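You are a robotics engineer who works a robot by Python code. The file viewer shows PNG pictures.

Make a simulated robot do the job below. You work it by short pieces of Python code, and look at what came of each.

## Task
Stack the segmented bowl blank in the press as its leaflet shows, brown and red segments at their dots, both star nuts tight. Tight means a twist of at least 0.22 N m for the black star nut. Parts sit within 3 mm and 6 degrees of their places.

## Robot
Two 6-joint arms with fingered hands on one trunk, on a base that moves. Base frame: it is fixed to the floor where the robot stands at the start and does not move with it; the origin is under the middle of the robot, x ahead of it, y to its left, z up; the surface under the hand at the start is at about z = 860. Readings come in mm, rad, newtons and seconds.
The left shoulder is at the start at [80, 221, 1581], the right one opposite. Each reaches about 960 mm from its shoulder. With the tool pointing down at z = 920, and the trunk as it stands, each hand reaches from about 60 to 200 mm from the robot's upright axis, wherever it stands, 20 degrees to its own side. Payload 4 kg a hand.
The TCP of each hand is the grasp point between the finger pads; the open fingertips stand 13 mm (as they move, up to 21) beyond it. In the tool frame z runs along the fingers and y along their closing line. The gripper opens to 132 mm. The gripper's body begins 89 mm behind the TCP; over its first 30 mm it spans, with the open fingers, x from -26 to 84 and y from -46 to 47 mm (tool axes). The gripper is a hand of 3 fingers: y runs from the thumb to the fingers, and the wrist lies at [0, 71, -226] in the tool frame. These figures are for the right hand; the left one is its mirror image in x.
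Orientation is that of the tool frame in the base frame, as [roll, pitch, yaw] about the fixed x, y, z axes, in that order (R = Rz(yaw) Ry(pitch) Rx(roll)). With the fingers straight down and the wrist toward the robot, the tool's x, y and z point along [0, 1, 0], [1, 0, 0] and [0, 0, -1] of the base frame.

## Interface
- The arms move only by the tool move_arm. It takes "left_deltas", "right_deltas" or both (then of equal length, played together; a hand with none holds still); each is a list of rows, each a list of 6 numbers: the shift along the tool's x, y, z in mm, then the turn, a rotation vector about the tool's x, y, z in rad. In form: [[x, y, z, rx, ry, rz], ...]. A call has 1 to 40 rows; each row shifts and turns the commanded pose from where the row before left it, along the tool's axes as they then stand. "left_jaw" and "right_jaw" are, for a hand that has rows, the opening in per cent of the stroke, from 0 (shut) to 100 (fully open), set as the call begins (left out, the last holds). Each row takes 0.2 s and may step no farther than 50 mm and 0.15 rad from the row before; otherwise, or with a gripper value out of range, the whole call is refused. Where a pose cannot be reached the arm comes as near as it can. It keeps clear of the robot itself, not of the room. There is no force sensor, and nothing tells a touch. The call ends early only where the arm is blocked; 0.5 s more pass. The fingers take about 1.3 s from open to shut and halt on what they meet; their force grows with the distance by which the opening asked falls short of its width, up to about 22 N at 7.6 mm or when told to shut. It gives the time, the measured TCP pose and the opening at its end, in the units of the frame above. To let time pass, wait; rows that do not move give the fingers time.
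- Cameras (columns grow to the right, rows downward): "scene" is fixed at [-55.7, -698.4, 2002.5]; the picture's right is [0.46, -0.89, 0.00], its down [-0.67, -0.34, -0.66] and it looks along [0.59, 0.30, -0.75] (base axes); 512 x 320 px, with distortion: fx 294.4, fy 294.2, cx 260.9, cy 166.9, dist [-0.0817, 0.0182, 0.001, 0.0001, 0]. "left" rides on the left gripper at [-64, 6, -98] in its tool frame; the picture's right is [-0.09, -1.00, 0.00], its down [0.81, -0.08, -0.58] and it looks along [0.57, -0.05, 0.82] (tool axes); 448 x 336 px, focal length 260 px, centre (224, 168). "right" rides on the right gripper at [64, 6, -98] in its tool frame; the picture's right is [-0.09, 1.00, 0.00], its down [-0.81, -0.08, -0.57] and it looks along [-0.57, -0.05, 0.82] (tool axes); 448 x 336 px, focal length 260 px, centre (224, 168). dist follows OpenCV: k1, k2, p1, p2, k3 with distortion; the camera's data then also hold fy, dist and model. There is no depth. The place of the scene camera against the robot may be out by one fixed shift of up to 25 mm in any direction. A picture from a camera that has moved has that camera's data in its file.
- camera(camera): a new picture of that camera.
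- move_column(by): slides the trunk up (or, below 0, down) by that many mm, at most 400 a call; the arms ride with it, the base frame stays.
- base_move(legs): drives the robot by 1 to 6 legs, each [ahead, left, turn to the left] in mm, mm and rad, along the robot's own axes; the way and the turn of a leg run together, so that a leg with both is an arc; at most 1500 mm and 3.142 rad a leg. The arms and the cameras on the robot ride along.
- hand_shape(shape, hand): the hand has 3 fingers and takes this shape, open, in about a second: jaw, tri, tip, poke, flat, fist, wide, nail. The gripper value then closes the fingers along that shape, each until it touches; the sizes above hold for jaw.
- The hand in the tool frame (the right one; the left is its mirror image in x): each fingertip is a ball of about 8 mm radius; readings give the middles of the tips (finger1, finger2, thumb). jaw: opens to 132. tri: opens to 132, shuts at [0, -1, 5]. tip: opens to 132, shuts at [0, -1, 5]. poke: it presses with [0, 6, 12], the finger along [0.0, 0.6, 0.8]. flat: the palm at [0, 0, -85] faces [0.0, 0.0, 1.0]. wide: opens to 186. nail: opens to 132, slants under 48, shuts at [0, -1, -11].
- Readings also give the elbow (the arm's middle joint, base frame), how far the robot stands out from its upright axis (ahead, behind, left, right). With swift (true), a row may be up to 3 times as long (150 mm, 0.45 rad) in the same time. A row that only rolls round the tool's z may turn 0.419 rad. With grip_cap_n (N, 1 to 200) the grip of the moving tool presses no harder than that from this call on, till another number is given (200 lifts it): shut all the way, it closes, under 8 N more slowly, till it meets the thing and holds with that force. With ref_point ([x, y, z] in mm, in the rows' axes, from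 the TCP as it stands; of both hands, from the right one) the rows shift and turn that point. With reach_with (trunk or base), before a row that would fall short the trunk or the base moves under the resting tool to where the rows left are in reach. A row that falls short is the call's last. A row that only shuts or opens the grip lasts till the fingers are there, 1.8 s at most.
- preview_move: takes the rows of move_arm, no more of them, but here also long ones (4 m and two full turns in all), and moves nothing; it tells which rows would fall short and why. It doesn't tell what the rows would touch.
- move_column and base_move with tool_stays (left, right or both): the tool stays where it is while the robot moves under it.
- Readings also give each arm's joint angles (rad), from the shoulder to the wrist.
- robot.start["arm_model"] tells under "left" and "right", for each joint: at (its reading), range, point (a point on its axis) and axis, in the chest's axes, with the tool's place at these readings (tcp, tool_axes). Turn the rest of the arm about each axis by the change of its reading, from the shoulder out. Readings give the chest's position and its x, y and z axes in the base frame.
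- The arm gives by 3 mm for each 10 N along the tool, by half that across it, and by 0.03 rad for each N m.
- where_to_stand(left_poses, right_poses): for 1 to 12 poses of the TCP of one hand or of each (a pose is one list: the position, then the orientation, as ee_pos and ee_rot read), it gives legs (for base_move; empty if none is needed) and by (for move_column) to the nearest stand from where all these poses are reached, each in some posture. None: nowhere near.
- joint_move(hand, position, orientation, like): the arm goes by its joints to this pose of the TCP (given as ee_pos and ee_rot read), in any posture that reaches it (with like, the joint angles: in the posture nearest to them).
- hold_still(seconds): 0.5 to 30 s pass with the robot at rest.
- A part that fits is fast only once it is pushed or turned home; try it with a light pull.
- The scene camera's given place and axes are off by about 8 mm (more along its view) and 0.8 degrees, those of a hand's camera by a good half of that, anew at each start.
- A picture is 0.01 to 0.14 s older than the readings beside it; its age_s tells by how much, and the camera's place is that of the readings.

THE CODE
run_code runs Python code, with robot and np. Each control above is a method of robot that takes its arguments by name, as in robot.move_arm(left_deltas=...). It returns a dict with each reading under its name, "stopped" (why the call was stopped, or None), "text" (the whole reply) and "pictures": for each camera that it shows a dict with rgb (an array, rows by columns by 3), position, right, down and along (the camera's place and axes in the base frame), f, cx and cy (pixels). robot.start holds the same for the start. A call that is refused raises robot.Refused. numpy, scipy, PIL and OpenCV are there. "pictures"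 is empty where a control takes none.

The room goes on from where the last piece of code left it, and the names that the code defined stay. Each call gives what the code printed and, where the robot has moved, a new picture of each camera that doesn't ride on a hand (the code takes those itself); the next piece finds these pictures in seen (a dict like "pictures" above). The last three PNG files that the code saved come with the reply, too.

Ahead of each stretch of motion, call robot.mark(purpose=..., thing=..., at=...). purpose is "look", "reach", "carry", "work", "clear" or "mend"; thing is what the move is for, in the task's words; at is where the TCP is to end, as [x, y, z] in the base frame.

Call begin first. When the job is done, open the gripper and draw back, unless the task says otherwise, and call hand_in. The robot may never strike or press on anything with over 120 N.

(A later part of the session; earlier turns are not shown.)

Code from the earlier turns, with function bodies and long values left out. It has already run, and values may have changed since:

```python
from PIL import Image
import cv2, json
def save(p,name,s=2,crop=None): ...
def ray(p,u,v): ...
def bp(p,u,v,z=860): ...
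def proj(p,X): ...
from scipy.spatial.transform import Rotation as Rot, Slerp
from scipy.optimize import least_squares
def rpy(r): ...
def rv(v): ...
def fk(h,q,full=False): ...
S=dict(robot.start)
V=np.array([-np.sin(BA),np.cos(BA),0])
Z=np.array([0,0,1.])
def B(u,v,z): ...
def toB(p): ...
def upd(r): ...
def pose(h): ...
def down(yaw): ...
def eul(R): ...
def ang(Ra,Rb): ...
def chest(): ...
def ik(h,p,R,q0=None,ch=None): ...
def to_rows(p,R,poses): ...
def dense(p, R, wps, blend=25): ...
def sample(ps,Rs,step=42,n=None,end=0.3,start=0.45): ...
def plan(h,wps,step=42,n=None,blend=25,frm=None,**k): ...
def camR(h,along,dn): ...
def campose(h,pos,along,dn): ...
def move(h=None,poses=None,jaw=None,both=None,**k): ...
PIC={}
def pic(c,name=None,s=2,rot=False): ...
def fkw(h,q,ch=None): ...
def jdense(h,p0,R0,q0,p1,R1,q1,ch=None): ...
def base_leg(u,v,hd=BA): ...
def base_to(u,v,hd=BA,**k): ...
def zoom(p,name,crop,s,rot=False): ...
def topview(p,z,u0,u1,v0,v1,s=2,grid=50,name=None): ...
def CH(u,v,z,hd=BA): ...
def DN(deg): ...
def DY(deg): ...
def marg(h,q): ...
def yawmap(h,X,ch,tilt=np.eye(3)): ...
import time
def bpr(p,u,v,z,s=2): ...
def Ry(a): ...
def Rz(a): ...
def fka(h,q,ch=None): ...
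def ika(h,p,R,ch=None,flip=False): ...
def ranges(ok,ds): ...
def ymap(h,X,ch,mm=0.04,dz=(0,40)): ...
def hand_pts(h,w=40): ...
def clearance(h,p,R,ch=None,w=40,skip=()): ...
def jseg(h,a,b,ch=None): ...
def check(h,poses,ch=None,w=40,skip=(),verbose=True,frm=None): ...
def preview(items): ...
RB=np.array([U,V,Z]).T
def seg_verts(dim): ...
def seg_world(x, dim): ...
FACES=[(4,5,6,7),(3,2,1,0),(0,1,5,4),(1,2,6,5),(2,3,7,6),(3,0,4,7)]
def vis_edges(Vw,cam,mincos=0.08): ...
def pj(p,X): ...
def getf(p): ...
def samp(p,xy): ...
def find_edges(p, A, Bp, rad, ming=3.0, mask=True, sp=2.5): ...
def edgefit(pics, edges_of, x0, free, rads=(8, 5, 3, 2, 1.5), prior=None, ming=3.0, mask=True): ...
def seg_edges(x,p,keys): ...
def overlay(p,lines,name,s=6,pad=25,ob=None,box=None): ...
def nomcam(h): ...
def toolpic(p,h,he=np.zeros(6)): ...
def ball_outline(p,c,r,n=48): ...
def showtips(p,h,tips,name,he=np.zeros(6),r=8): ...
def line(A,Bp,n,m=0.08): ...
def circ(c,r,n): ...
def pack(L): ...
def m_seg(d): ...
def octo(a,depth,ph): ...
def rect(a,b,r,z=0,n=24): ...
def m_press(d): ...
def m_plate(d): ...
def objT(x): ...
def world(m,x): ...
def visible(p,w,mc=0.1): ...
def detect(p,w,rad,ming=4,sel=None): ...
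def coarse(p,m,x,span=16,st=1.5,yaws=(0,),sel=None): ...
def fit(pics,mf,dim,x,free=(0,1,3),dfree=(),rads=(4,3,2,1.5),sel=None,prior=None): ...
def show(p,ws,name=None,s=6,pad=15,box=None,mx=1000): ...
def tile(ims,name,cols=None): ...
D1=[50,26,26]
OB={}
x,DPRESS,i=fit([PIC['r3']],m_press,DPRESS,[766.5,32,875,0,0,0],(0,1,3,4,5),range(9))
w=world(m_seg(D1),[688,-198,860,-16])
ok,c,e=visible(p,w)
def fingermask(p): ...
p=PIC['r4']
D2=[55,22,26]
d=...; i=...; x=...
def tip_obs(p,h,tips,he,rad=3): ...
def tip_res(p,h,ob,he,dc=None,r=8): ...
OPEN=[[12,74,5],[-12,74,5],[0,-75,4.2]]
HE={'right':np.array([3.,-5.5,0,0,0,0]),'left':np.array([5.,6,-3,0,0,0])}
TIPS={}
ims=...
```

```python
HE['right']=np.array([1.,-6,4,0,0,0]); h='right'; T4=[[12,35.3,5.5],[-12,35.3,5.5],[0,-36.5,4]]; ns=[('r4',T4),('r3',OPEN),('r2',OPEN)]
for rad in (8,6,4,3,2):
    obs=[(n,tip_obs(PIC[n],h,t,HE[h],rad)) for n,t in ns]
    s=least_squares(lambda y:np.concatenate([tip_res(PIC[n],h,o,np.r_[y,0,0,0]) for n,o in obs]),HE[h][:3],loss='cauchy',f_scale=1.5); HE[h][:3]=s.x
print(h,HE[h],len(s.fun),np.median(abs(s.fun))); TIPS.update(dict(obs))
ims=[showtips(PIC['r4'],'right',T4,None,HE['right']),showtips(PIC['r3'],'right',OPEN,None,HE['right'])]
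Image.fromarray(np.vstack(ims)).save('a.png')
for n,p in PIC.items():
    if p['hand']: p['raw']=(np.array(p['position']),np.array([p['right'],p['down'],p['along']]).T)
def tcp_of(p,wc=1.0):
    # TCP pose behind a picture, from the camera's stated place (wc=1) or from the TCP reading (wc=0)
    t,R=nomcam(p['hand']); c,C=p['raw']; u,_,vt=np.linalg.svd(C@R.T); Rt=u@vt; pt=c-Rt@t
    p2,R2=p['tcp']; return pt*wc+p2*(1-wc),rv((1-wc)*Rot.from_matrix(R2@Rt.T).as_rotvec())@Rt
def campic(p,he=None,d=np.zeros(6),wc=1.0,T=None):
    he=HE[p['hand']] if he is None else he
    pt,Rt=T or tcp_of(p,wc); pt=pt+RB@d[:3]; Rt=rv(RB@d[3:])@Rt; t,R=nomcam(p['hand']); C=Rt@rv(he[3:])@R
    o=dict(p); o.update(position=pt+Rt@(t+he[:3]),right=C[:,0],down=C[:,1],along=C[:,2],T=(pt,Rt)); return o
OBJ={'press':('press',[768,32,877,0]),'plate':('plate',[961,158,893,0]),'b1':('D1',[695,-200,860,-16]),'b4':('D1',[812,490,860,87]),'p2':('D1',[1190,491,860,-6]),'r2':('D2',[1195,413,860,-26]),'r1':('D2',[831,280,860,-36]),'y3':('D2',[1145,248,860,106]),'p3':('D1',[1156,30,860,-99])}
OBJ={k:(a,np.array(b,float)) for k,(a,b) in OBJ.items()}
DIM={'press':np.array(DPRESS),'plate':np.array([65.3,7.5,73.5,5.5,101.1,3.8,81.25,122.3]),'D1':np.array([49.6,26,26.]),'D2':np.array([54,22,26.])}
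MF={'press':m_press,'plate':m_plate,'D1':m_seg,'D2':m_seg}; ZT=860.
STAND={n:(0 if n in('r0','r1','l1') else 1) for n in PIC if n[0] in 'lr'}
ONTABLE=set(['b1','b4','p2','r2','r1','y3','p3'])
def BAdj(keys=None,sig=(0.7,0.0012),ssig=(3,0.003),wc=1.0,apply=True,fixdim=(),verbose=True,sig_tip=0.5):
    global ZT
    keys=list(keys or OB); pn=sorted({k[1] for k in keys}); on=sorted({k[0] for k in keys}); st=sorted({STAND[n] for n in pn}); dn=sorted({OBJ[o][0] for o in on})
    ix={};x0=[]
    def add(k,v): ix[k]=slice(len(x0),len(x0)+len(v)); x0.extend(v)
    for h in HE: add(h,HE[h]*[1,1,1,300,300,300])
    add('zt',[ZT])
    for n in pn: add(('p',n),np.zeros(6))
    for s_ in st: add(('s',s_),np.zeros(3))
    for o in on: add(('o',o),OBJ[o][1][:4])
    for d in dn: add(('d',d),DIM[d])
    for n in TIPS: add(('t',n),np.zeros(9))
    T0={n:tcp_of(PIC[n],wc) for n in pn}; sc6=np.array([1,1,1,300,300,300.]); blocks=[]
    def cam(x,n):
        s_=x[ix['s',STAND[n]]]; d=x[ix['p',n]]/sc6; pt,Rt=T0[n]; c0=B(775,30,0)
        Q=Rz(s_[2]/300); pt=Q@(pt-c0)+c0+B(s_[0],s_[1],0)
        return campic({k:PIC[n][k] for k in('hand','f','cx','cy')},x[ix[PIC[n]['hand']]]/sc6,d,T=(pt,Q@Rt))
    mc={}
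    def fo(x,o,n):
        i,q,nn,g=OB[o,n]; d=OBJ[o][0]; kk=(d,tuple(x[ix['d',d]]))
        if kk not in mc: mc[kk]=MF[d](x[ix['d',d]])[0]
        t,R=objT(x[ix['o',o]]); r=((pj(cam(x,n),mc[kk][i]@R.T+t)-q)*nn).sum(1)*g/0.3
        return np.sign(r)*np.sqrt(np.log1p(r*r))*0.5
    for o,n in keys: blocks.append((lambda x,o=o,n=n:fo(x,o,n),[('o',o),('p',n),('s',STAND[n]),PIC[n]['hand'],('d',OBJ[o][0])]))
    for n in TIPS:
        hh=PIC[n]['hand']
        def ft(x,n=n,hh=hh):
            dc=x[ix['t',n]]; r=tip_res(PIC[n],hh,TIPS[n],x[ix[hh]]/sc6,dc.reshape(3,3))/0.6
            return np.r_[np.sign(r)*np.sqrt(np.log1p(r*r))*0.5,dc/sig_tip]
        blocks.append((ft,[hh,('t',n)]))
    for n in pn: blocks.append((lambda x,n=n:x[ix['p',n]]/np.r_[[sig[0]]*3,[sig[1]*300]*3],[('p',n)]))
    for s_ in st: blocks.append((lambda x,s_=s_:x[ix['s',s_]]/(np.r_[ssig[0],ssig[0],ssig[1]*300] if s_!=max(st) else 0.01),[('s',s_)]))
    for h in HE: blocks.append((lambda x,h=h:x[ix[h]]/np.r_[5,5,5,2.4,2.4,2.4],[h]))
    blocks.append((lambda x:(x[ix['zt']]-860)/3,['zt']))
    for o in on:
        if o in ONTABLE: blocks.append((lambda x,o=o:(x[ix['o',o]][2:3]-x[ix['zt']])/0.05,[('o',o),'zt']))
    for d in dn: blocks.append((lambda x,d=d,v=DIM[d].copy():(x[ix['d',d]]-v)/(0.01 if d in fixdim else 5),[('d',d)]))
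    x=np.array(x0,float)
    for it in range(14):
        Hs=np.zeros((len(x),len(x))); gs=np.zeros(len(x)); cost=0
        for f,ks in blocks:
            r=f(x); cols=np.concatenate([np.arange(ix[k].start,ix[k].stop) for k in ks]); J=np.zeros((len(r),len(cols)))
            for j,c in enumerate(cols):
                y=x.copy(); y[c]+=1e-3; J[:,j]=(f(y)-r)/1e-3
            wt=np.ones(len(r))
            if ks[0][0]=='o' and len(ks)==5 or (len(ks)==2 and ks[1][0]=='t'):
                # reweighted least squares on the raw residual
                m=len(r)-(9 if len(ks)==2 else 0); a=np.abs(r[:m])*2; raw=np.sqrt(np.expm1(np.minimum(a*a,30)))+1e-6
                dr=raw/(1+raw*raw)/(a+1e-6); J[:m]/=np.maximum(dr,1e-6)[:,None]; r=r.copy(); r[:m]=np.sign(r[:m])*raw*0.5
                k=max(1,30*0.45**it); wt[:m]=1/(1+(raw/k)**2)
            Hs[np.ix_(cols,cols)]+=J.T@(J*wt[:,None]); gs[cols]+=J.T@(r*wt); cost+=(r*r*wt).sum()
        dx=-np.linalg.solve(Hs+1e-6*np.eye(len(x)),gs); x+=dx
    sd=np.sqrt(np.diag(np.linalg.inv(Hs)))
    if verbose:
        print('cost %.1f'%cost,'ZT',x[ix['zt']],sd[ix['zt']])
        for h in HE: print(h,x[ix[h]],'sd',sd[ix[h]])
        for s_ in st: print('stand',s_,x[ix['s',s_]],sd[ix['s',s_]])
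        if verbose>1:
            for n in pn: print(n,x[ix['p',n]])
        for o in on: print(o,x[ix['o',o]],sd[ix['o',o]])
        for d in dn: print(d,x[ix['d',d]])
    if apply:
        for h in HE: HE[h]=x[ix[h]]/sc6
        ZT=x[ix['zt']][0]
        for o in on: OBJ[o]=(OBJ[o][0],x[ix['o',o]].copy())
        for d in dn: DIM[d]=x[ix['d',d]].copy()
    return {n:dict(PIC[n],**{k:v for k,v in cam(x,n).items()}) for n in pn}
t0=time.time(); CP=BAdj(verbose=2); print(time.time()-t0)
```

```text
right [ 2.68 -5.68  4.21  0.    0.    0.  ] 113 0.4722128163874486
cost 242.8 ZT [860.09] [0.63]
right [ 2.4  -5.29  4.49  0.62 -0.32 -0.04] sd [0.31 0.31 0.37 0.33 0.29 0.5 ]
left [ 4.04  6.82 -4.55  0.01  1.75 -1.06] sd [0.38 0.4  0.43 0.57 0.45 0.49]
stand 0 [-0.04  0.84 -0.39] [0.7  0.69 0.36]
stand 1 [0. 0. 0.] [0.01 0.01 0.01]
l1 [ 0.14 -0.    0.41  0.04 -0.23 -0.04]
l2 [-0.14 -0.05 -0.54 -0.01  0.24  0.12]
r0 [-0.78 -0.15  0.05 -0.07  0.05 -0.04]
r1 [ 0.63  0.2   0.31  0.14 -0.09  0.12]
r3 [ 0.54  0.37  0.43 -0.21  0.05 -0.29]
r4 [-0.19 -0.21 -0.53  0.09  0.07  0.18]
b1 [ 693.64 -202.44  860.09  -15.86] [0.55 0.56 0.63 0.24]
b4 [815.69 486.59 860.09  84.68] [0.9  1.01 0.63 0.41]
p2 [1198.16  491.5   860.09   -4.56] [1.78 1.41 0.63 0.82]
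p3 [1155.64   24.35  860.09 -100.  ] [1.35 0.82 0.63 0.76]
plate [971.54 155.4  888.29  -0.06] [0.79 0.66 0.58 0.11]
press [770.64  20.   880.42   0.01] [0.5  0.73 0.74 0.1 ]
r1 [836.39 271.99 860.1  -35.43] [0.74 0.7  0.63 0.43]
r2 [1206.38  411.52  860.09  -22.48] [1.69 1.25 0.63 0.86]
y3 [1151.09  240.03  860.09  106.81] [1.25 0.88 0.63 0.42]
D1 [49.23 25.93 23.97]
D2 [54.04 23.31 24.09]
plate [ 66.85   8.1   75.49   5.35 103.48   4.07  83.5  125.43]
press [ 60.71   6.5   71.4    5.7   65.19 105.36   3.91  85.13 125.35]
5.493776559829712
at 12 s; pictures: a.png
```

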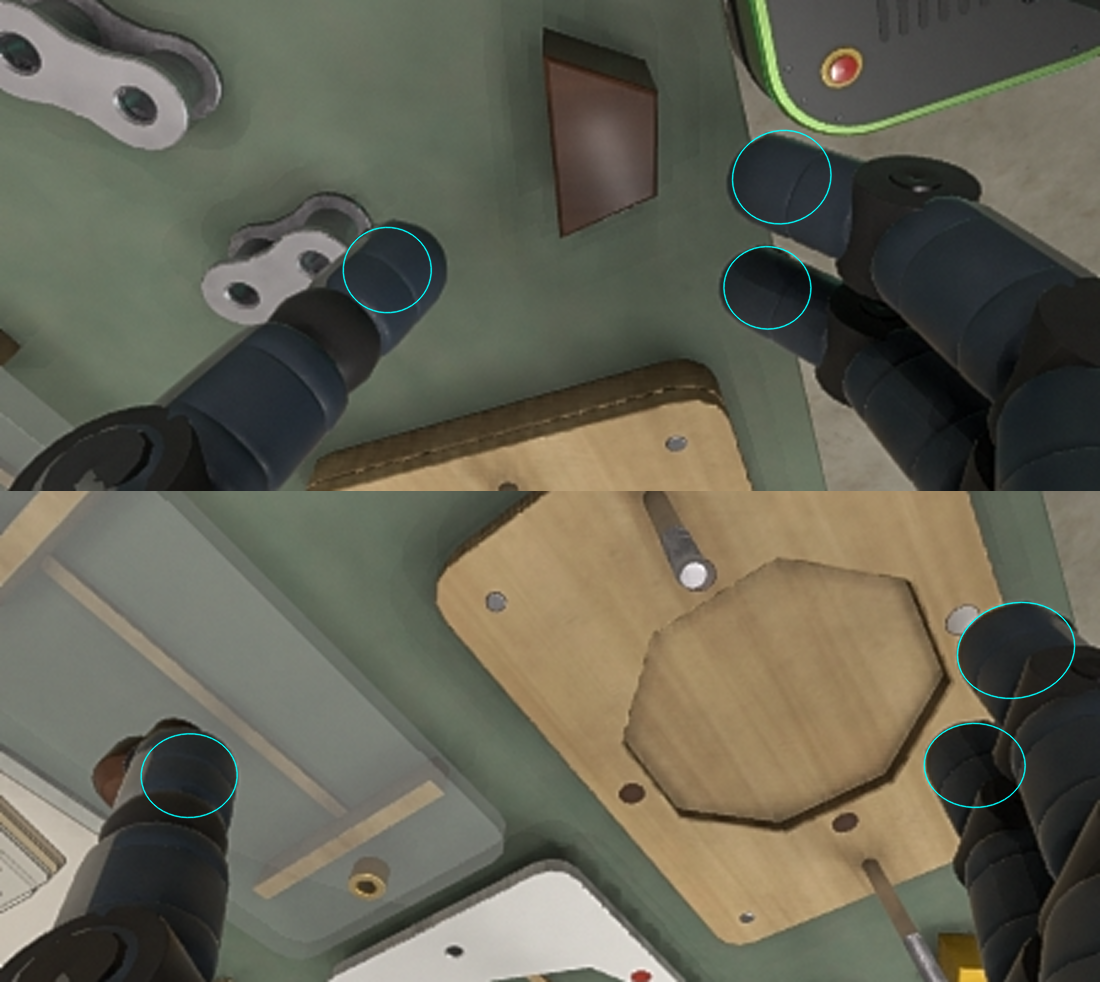

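```python
def bpx(p,h,u,v,x):
    tp=toolpic(p,h,HE[h]); r=(u-tp['cx'])/tp['f']*tp['right']+(v-tp['cy'])/tp['f']*tp['down']+tp['along']; o=tp['position']; return o+r*(x-o[0])/r[0]
p=PIC['r4']
for nm,(u,v),x in [('f1 DIP disc',(1122,403),21),('f1 DIP outer',(1197,410),19),('f1 back mid',(1260,478),12),('f1 PIP start',(1340,525),20),('f1 inner pad',(1070,500),12),('f1 inner2',(1215,680),12),('f1 inner3',(1217,950),12),('th DIP',(405,595),0),('th DIP out',(330,572),0),('th PIP',(115,765),12),('th PIP out',(0,800),8),('th back',(195,672),0),('th in',(415,680),0),('th in2',(305,850),0)]:
    print(nm,bpx(p,'right',u/3,v/3,x))
p=PIC['r3']
for nm,(u,v),x in [('open f1 DIP',(1335,395),21),('open th PIP',(85,760),12)]: print(nm,bpx(p,'right',u/3,v/3,x))
def tri(obs):
    A=np.zeros((3,3));b=np.zeros(3)
    for p,u,v in obs:
        r=ray(p,u,v); M=np.eye(3)-np.outer(r,r); A+=M; b+=M@p['position']
    return toB(np.linalg.solve(A,b))
def onv(p,u,v,vv):
    r=ray(p,u,v); return toB(p['position']+r*(vv-p['position']@V)/(r@V))
print('rodR top',onv(CP['r3'],847/3,283/3,20-103.5),'rodR base',toB(bp(CP['r3'],799/3,186/3,880.4)),toB(bp(CP['r4'],620/3,778/3,880.4)))
print('rodL top',onv(CP['r3'],1155/3,797/3,20+103.5),'thread start',onv(CP['r3'],1115/3,725/3,20+103.5),onv(CP['r4'],613/3,922/3,20-103.5-3),'base',toB(bp(CP['r3'],1062/3,636/3,880.4)))
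zoom(PIC['r3'],'a.png',(340,200,400,280),12); zoom(PIC['r4'],'b.png',(180,250,230,336),10)
```

```text
f1 DIP disc [ 21.    46.73 -15.68]
f1 DIP outer [ 19.    55.69 -15.14]
f1 back mid [ 12.    62.3  -19.43]
f1 PIP start [ 20.    55.4  -38.17]
f1 inner pad [ 12.    40.68 -20.96]
f1 inner2 [ 12.    41.82 -47.83]
f1 inner3 [ 12.    30.18 -69.32]
th DIP [  0.   -41.47 -15.28]
th DIP out [  0.   -54.05  -9.17]
th PIP [ 12.   -54.46 -49.98]
th PIP out [  8.   -67.75 -50.01]
th back [  0.   -64.5  -27.05]
th in [  0.   -35.83 -30.68]
th in2 [  0.   -40.76 -51.64]
open f1 DIP [ 21.    68.27 -17.58]
open th PIP [ 12.   -57.75 -49.23]
rodR top [770.57 -83.5  954.82] rodR base [770.22 -83.79 880.4 ] [771.32 -82.55 880.4 ]
rodL top [770.3  123.5  953.23] thread start [770.12 123.5  924.86] [769.04 -86.5  926.47] base [771.02 124.17 880.4 ]
at 12 s; pictures: a.png, b.png
```

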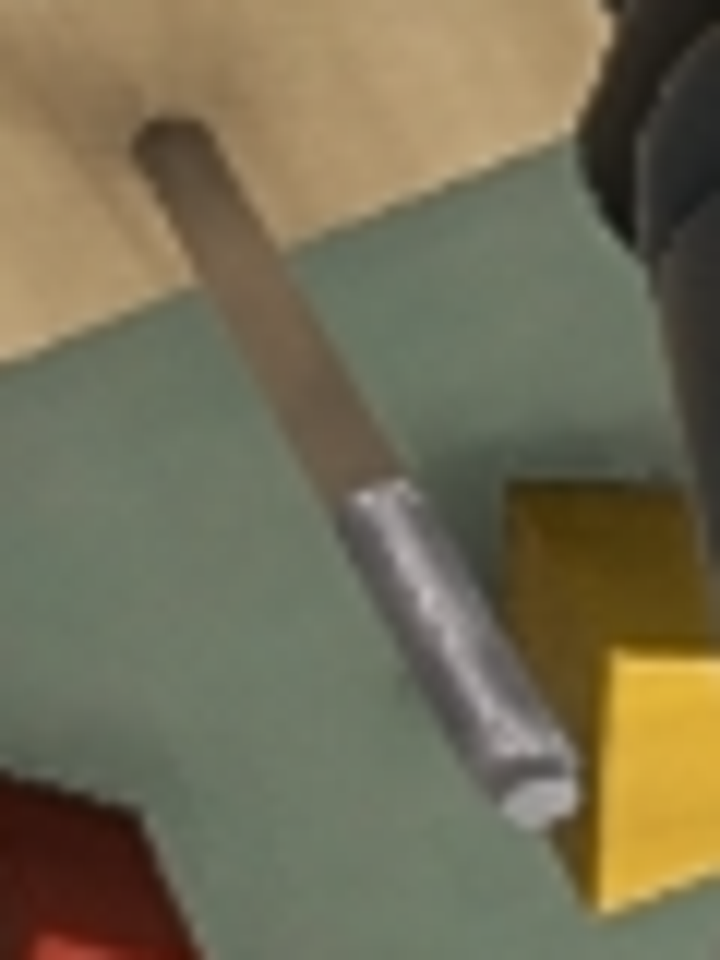

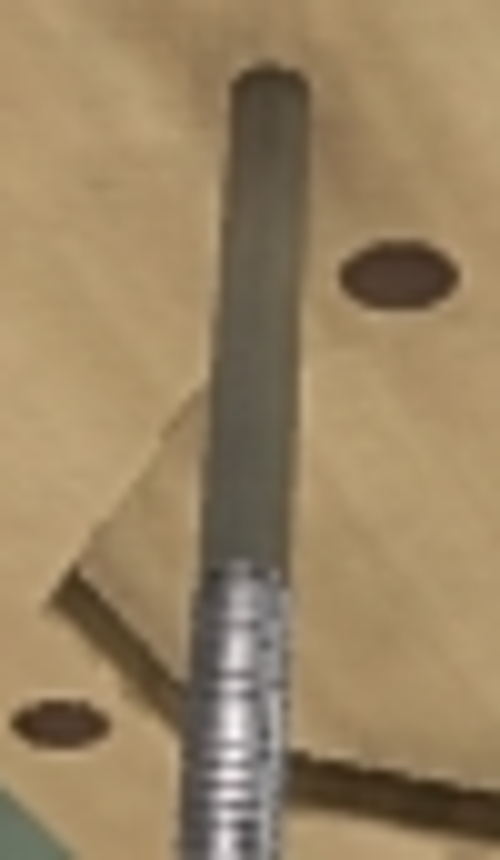

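```python
def setpose(h,p,R): S[h+'_ee_pos']=list(p); S[h+'_ee_rot']=list(eul(R))
NP={'left':10,'right':10}; CURST=[1]
def look(h,wc=0.6):
    NP[h]+=1; n=h[0]+str(NP[h]); p=robot.camera(camera=h)['pictures'][h]
    p['tcp']=RAW.get(h) or pose(h); p['hand']=h; p['name']=n; p['raw']=(np.array(p['position']),np.array([p['right'],p['down'],p['along']]).T); p['tips']=S[h+'_fingertips']
    PIC[n]=p; STAND[n]=CURST[0]; c=campic(p,wc=wc); setpose(h,*c['T']); return c
RAW={}
def upd(r):
    for k,v in r.items():
        if k not in('pictures','text'): S[k]=v
    for h in('left','right'):
        if h+'_ee_pos' in r: RAW[h]=pose(h)
    if r.get('stopped'): print('STOPPED',r['stopped'])
    return r
def grip(h,jaw,cap=None,n=1):
    k={h+'_deltas':[[0.]*6]*n,h+'_jaw':float(jaw)}
    if cap: k['grip_cap_n']=cap
    upd(robot.move_arm(**k)); print('grip',h,'t',S['t'],'w',S[h+'_gripper_width'],S[h+'_fingertips'],toB(pose(h)[0]))
def grasp_pose(x,rev,tilt=0,hz=22.5):
    d=x[3]+(180 if rev else 0); R=DY(d)@rv([np.radians(tilt),0,0])
    c=B(x[0],x[1],x[2]+hz-4.6)     # midpoint between the tips
    return c-R@np.array([0,-0.5,4.6]),R
def go(h,wps,jaw=None,step=42,w=40,skip=(),force=False,blend=25,end=0.3,**k):
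    a=plan(h,wps,step=step,blend=blend,end=end); ok=check(h,a,w=w,skip=skip)
    if not((ok or force) and len(a)<=40 and preview({h:a})): raise RuntimeError('path not ok')
    return move(h,a,jaw,**k)
setpose('right',*CP['r4']['T'])
g=grasp_pose(OBJ['b1'][1],True); print(toB(g[0]))
go('right',[(g[0]+22*Z,g[1]),g],step=22,w=54,blend=12)
c=look('right'); x,_,i=fit([c],m_seg,DIM['D1'],OBJ['b1'][1],rads=(5,3,2,1.5)); print(x,i['n'],i['inl'],i['med'],toB(c['T'][0]),np.degrees(Rot.from_matrix(c['T'][1]@g[1].T).as_rotvec()))
OB['b1',c['name']]=i['ob'][0]
show(c,i['w'],'a.png',box=(0,0,448,336),mx=1300);
```

```text
[ 693.16 -202.3   882.59]
right rows 5 dq 0.05 margin 0.57 clear 10 ('table', 1, 4) q [-0.3, -0.25, 1.63, -0.5, -0.83, -2.33]
right t 13.7 atB [ 693.61 -201.76  883.4 ] err [0.45 0.54 0.81] 0.008 w 56.1
[ 675.43 -215.7   860.09   43.34] 17 12 0.224 [ 693.46 -200.27  883.29] [-0.19 -0.38  0.08]
at 14 s; pictures: scene, a.png
```

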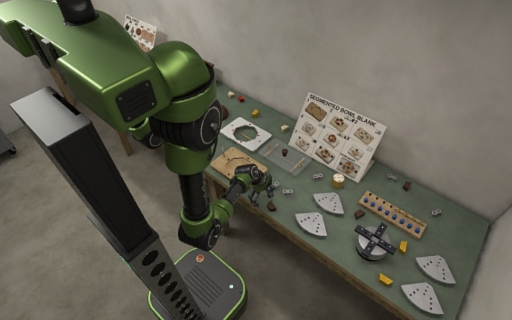

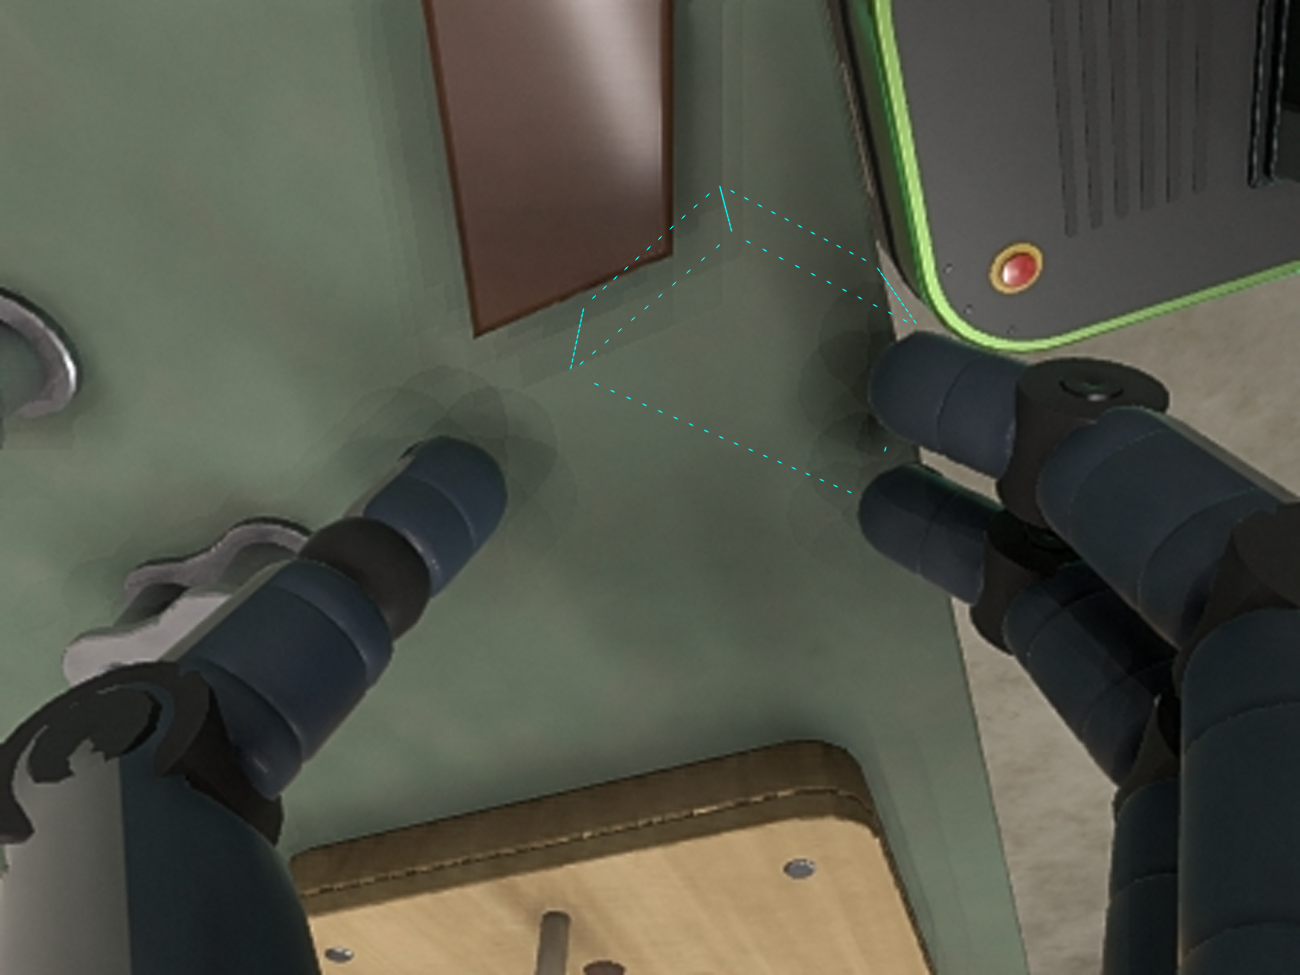

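```python
del OB['b1',c['name']]
g0=toB(bp(c,475/2.9,337/2.9,884)); g1=toB(bp(c,672/2.9,255/2.9,884)); print(g0,g1)
x0=np.r_[(g0+g1)[:2]/2+Rz(np.radians(-16))[:2,:2]@[0,-19],860.1,-16]
x=coarse(c,m_seg(DIM['D1']),x0,6,1,(-6,-3,0,3,6)); x,_,i=fit([c],m_seg,DIM['D1'],x,rads=(4,3,2,1.5)); print(x,i['n'],i['inl'],i['med'])
xp,_,ip=fit([c],m_press,DIM['press'],OBJ['press'][1],rads=(5,3,2,1.5)); print(xp,ip['n'],ip['inl'])
show(c,[i['w'],ip['w']],'a.png',box=(0,0,448,336),mx=900); pic('scene','s3',3); zoom(PIC['s3'],'b.png',(230,160,310,225),10)
```

```text
[ 711.29 -233.89  884.  ] [ 683.21 -234.84  884.  ]
[ 690.56 -252.41  860.1   -20.47] 35 35 0.182
[770.63  22.06 880.42   0.26] 47 32
at 14 s; pictures: a.png, s3.png, b.png
```

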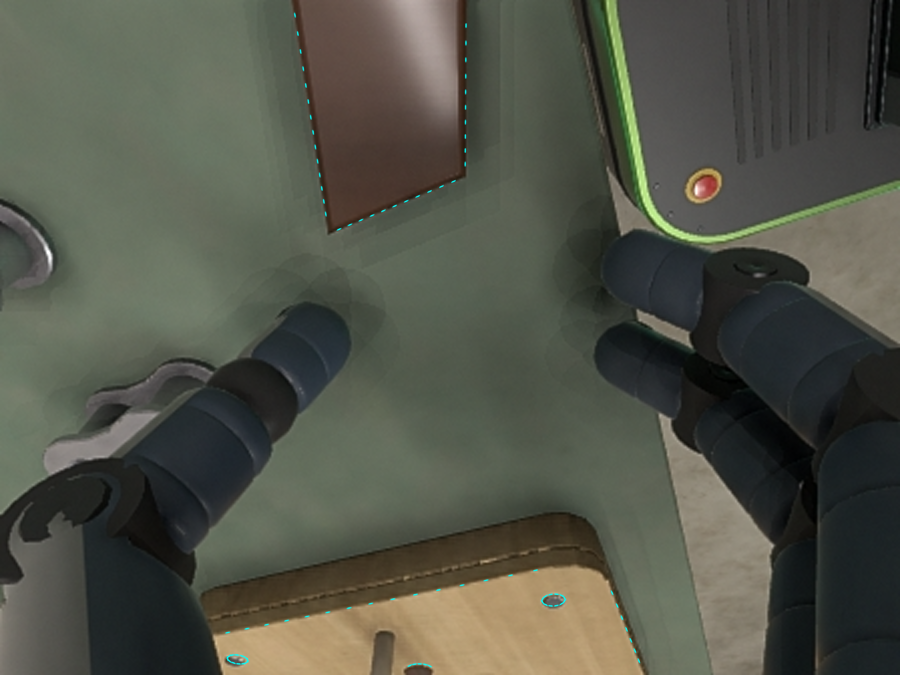

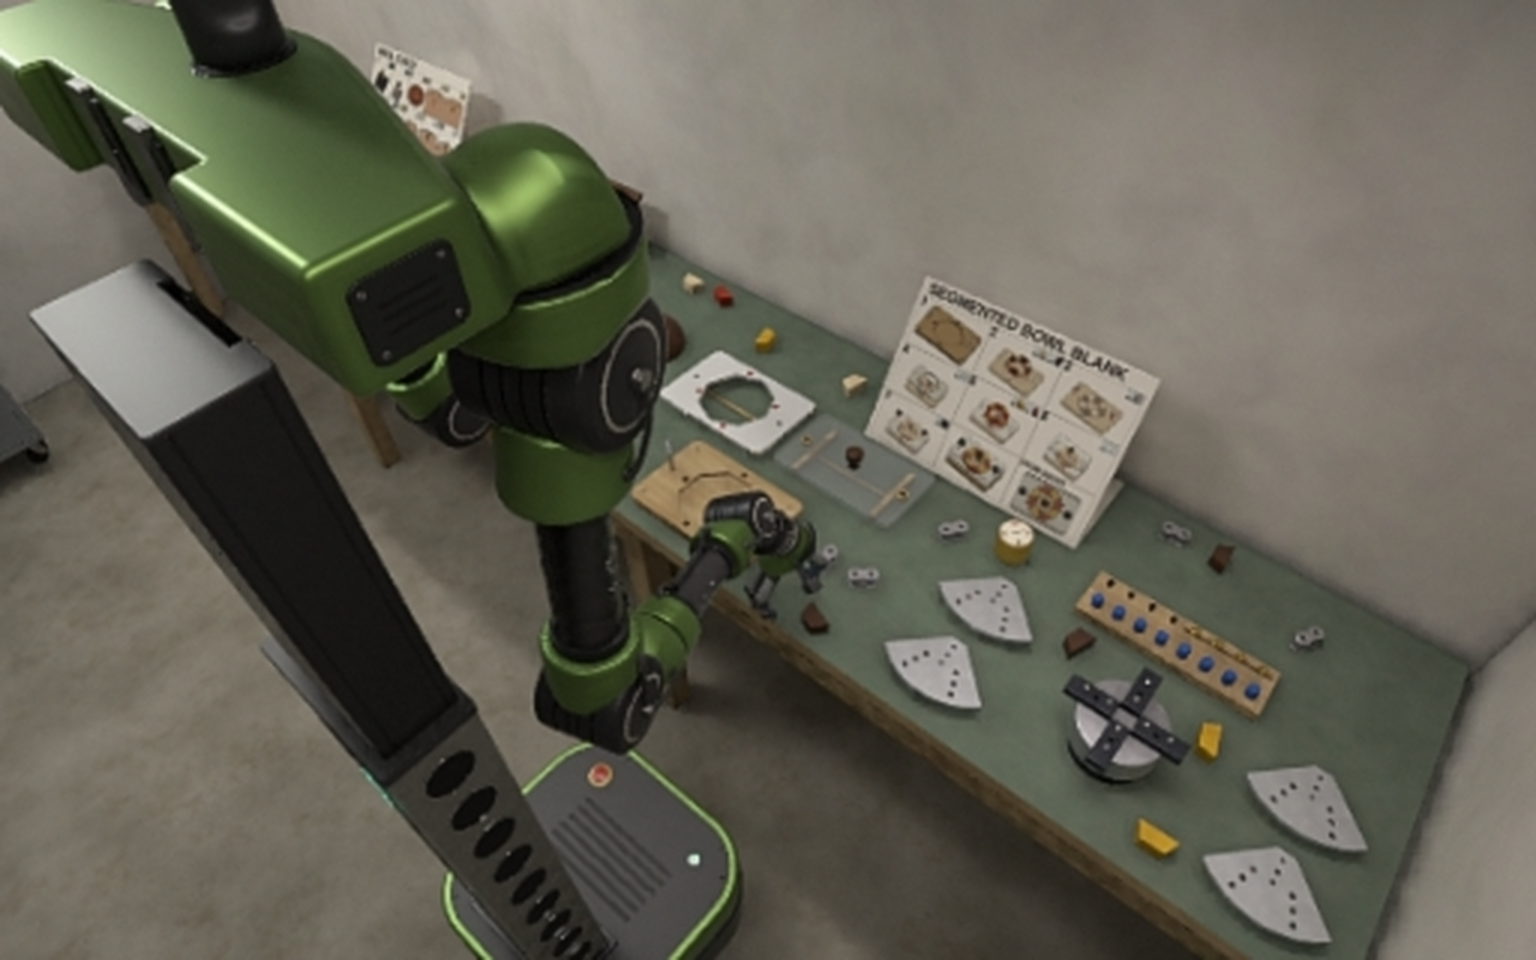

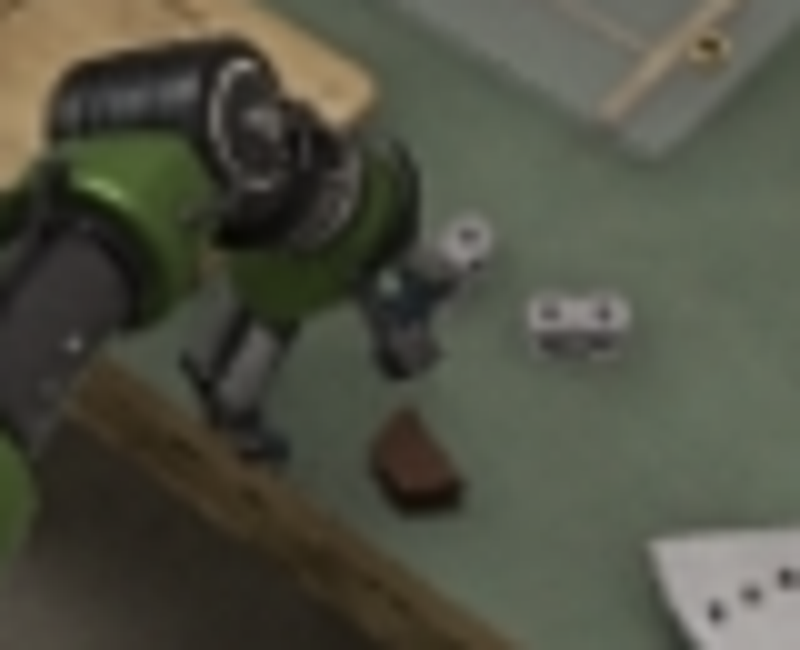

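```python
def look(h,wc=0.5):
    NP[h]+=1; n=h[0]+str(NP[h]); p=robot.camera(camera=h)['pictures'][h]
    p['tcp']=RAW.get(h) or pose(h); p['hand']=h; p['name']=n; p['raw']=(np.array(p['position']),np.array([p['right'],p['down'],p['along']]).T); p['tips']=S[h+'_fingertips']
    PIC[n]=p; STAND[n]=CURST[0]; c=campic(p,wc=wc); setpose(h,*c['T']); return c
def intool(c,x):
    p,R=c['T']; t,Ro=objT(x); return R.T@(t-p),np.degrees(np.arctan2((R.T@Ro[:,0])[0],abs((R.T@Ro[:,0])[1])))
OBJ['b1b']=('D1',x.copy()); ONTABLE.add('b1b'); OB['b1b',c['name']]=i['ob'][0]; OB['press',c['name']]=ip['ob'][0]
g=grasp_pose(x,True)
robot.mark(purpose='reach',thing='brown segment',at=g[0].tolist())
go('right',[(g[0]-g[1][:,0]*34,g[1]),g],step=22,w=54,blend=10)
c=look('right'); x=coarse(c,m_seg(DIM['D1']),x,4,1); x,_,i=fit([c],m_seg,DIM['D1'],x,rads=(4,3,2,1.5)); print(x,i['n'],i['inl'],i['med'],intool(c,x),np.degrees(Rot.from_matrix(c['T'][1]@g[1].T).as_rotvec()))
show(c,i['w'],'a.png',box=(0,0,448,336),mx=1000);
```

```text
right rows 5 dq 0.05 margin 0.58 clear 10 ('table', 1, 3) q [-0.13, -0.28, 1.66, -0.45, -0.79, -2.42]
right t 15.2 atB [ 689.76 -252.29  882.5 ] err [-0.34 -0.05 -0.1 ] 0.006 w 56.1
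[ 691.11 -252.52  860.1   -19.8 ] 81 63 0.258 (array([-0.68, -0.79, 21.92]), np.float64(-0.8748743679253838)) [-0.1   0.24 -0.21]
at 15 s; pictures: scene, a.png
```

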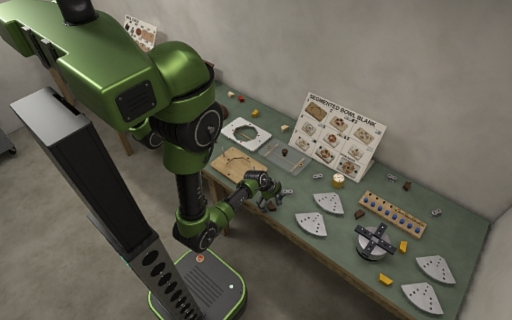

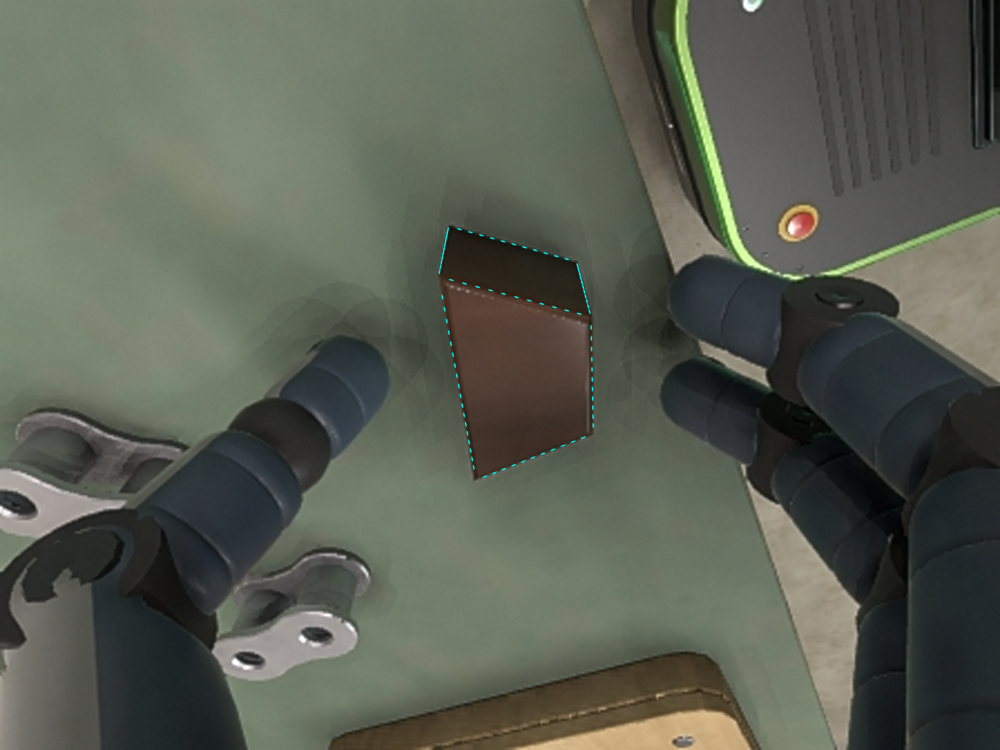

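```python
OB['b1b',c['name']]=i['ob'][0]
grip('right',0,cap=15)
c=look('right'); x2,_,i=fit([c],m_seg,DIM['D1'],x,rads=(4,3,2,1.5)); print(x2,i['n'],i['inl'],i['med'],intool(c,x2))
x3,_,i3=fit([c],m_seg,DIM['D1'],np.r_[x2,0,0],range(6),rads=(2,1.5)); print(x3,i3['n'],i3['inl'],i3['med'],intool(c,x3))
show(c,i3['w'],'a.png',box=(0,0,448,336),mx=1340);
```

```text
grip right t 17.3 w 24.3 [[12.2, 17.7, 5.6], [-11.7, 17.9, 5.4], [0.3, -20.5, 3.0]] [ 689.8  -252.49  882.5 ]
[ 692.47 -252.56  860.1   -20.05] 55 38 0.279 (array([-1.27, -1.97, 21.94]), np.float64(-0.6341162450477086))
[ 692.28 -253.25  861.4   -20.44   -0.65   -0.67] 52 50 0.093 (array([-0.55, -2.04, 20.65]), np.float64(-0.24466711390516435))
at 17 s; pictures: scene, a.png
```

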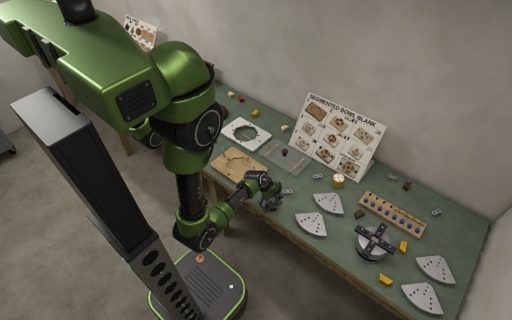

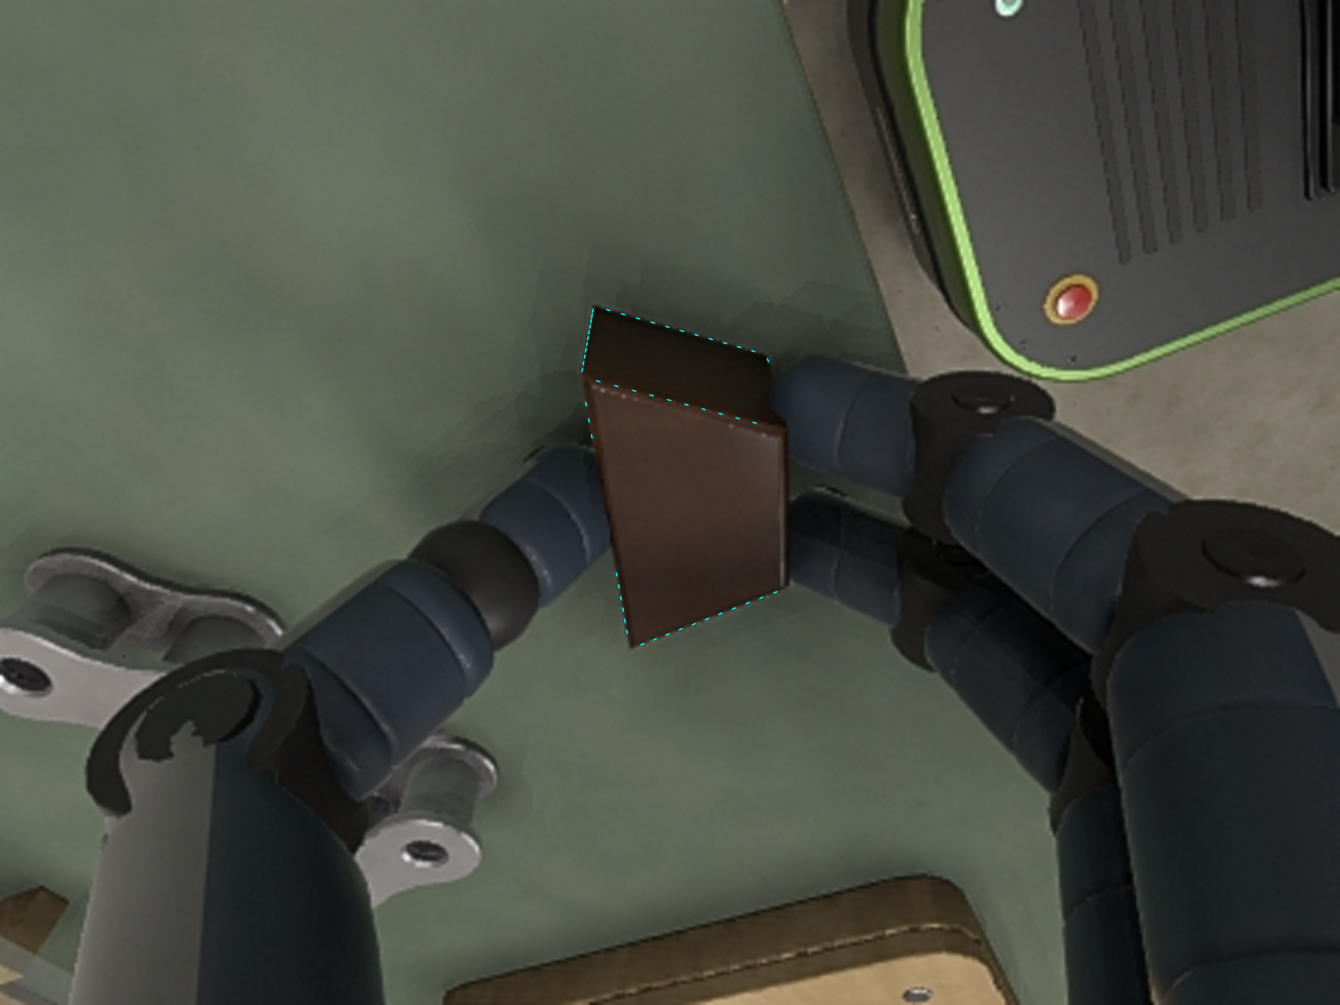

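```python
for nm,(u,v),x_ in [('f1 DIP',(985,403),21),('f1 DIPo',(1053,405),19),('f1 PIP',(1255,555),24),('f1 PIPin',(1125,570),22),('th DIP',(480,580),0),('th PIP',(185,720),12),('th PIPo',(88,780),9),('th base',(230,1000),0)]:
    print(nm,bpx(c,'right',u/2.99,v/2.99,x_))
def rel(c,x):
    p,R=c['T']; t,Ro=objT(x); return R.T@(t-p),R.T@Ro
HELD={'right':rel(c,x2)}
def slot(n,ring=1,dr=0,dz=0,dt=0,X=None):
    X=OBJ['press' if ring==1 else 'plate2'][1] if X is None else X
    a=np.radians(n+X[3]); r=(DIM['press'][0]-DIM['D1'][1]/2-0.5 if ring==1 else DIM['plate'][0]-DIM['D2'][1]/2-0.5)+dr
    z=X[2]-DIM['press'][1] if ring==1 else X[2]-PLATE_DROP
    return np.array([X[0]+r*np.cos(a)-dt*np.sin(a),X[1]+r*np.sin(a)+dt*np.cos(a),z+dz,n+X[3]])
def tcp_for(h,x):
    t,Ro=objT(x); tl,Rl=HELD[h]; R=Ro@Rl.T; return t-R@tl,R
hv=tcp_for('right',slot(0,dz=16,dr=-1)); p0,R0=pose('right'); print(toB(hv[0]))
robot.mark(purpose='carry',thing='brown segment',at=tcp_for('right',slot(0))[0].tolist())
mid=lambda s:R0@rv(Rot.from_matrix(R0.T@hv[1]).as_rotvec()*s)
go('right',[(p0+45*Z,R0),(B(740,-150,1003),mid(.4)),(B(805,-20,1003),mid(.9)),(hv[0]+40*Z,hv[1]),hv],w=26,blend=40)
c=look('right'); zoom(c,'a.png',(0,0,448,336),3)
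```

```text
f1 DIP [ 21.    32.76 -13.59]
f1 DIPo [ 19.    41.47 -11.83]
f1 PIP [ 24.    42.55 -46.1 ]
f1 PIPin [ 22.    33.84 -44.6 ]
th DIP [  0.   -31.38 -13.68]
th PIP [ 12.   -50.24 -45.55]
th PIPo [  9.   -58.97 -49.4 ]
th base [  0.   -41.71 -64.94]
[814.95  18.87 911.88]
right rows 12 dq 0.16 margin 0.52 clear 28 ('table', 2, 0) q [-0.64, 0.29, 1.1, -0.54, -0.88, -2.25]
right t 20.6 atB [814.13  17.42 913.6 ] err [-0.82 -1.45  1.72] 0.006 w 23.8
at 21 s; pictures: scene, a.png
```

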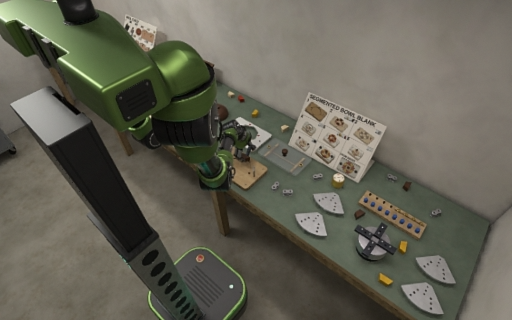

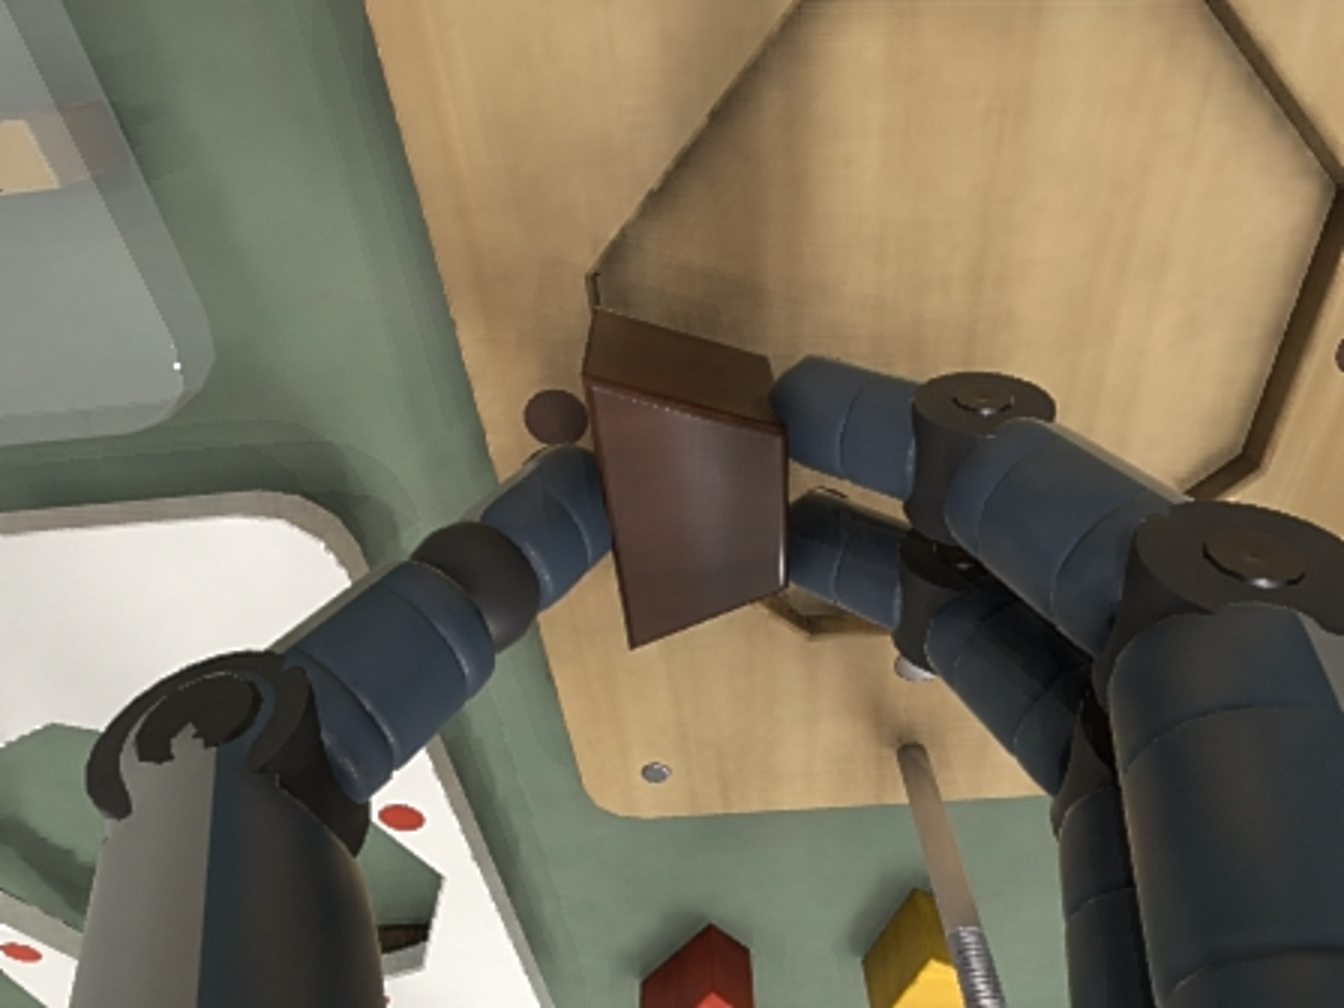

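```python
def finger_spheres(tips):
    out=[]
    for k,t in enumerate(tips):
        y=abs(t[1]); x=0 if k==2 else np.sign(t[0])*12
        if k<2: ch=[(y,5.3,9),(np.interp(y,[8,17.8,35.3,74],[26,32.8,45.5,70]),np.interp(y,[8,17.8,35.3,74],[-11,-13.6,-15.7,-17.6]),10.5),(np.interp(y,[8,17.8,35.3,74],[39,43.5,51,62]),-45,13),(30,-92,14)]; s=1
        else: ch=[(y,3.5,9.5),(np.interp(y,[9,20.5,36.5,75],[24,31.4,43,69]),-14,10.5),(np.interp(y,[9,20.5,36.5,75],[45,49,54,60]),-46,14.5),(30,-92,15)]; s=-1
        ch=np.array(ch)
        for a,b in zip(ch[:-1],ch[1:]):
            for f in np.linspace(0,1,7): v=a+(b-a)*f; out.append((x,s*v[0],v[1],v[2]))
    return np.array(out)
def prism_planes(x,dim):
    t,R=objT(x); Vw=seg_verts(dim)@R.T+t; N=[];D=[]
    for f in FACES:
        n=np.cross(Vw[f[1]]-Vw[f[0]],Vw[f[2]]-Vw[f[1]]); n/=np.linalg.norm(n); N.append(n); D.append(n@Vw[f[0]])
    return np.array(N),np.array(D)
def hidden(p,X):
    o=p['position']; d=X-o; L=np.linalg.norm(d,axis=1); d=d/L[:,None]; hid=np.zeros(len(X),bool)
    sp=[]
    if 'T' in p and 'tips' in p:
        f=finger_spheres(p['tips']); sp.append(np.c_[f[:,:3]@p['T'][1].T+p['T'][0],f[:,3]+0.8])
    pr=OBJ['press'][1]
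    for s in(1,-1): sp.append(np.array([[*B(pr[0],pr[1]+s*103.5,z),5.2] for z in np.arange(882,953,3.)]))
    sp=np.vstack(sp); v=sp[:,:3]-o; t=d@v.T; dist2=(v*v).sum(1)[None]-t*t
    hid|=((dist2<sp[:,3]**2)&(t>0)&(t-np.sqrt(np.maximum(0,sp[:,3]**2-dist2))<L[:,None]-3)).any(1)
    for x,dim in p.get('occ',[]):
        N,D=prism_planes(x,dim); D=D+p.get('occm',1.0); den=d@N.T; tt=(D-N@o)[None]/np.where(abs(den)<1e-9,1e-9,den)
        t0=np.where(den<0,tt,-1e9).max(1); t1=np.where(den>0,tt,1e9).min(1); hid|=(t0<t1)&(t0<L-3)
    return hid
def visible(p,w,mc=0.1):
    d=p['position']-w[0]; d/=np.linalg.norm(d,axis=1)[:,None]
    ok=(np.maximum((d*w[2]).sum(1),(d*w[3]).sum(1))>mc)&(-d@p['along']>0.3)
    c=pj(p,w[0]); H,W=p['rgb'].shape[:2]; ok&=(c[:,0]>4)&(c[:,0]<W-4)&(c[:,1]>4)&(c[:,1]<H-4)
    if not p.get('nomask'): ok&=~hidden(p,w[0])
    e=pj(p,w[0]+0.2*w[1])-c; e/=np.linalg.norm(e,axis=1)[:,None]+1e-9
    return ok,c,e
def fingermask(p): return np.zeros(p['rgb'].shape[:2],np.uint8)
def xof(t,R):
    Rb=RB.T@R; yaw=np.arctan2(Rb[1,0],Rb[0,0]); v=Rot.from_matrix(Rz(-yaw)@Rb).as_rotvec()
    return np.r_[toB(t),np.degrees([yaw+v[2],v[0],v[1]])]
def held_x(c,h):
    p,R=c['T']; tl,Rl=HELD[h]; return xof(p+R@tl,R@Rl)
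def fit_held(c,h,dn,ts=0.7,upd_=True,rads=(4,3,2,1.5)):
    x0=held_x(c,h); c2=dict(c,occ=[])
    x,_,i=fit([c2],m_seg,DIM[dn],x0,range(6),rads=rads,prior=lambda x:np.r_[(x[4:6]-x0[4:6])/ts*0.5,(x[2]-x0[2])*0.2])
    if upd_: HELD[h]=rel(c,x)
    print('held',x,'in tool',rel(c,x)[0],'change',x-x0,i['n'],i['inl'],i['med']); return x,i
xh,ih=fit_held(c,'right','D1')
c['occ']=[(xh,DIM['D1'])]; x0=np.r_[OBJ['press'][1],0,0]
xp,dp,ip=fit([c],m_press,DIM['press'],x0,range(6),rads=(5,3,2,1.5),prior=lambda x:x[4:6]/0.1*0.5); print('press',xp,ip['n'],ip['inl'],ip['med'])
OB['press',c['name']]=ip['ob'][0]
c['occ']=[]; im1=show(c,ih['w'],box=(0,0,448,336),mx=1340); c['occ']=[(xh,DIM['D1'])]; im2=show(c,ip['w'],box=(0,0,448,336),mx=1340); Image.fromarray(np.maximum(im1,im2)).save('a.png')
xl,_,il=fit([c],m_plate,DIM['plate'],OBJ['plate'][1],range(4),rads=(5,3,2,1.5)); print(xl,il['n'],il['inl']); OB['plate',c['name']]=il['ob'][0]
```

```text
held [817.06  17.87 892.84  -0.62  -2.64  -1.16] in tool [-0.16 -2.37 20.42] change [ 0.38 -1.12  1.53 -0.52 -2.79 -0.8 ] 67 56 0.208
press [770.82  18.14 880.06   0.17   0.34   0.  ] 105 78 0.255
[971.31 153.21 889.05  -0.16] 42 36
at 21 s; pictures: a.png
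```

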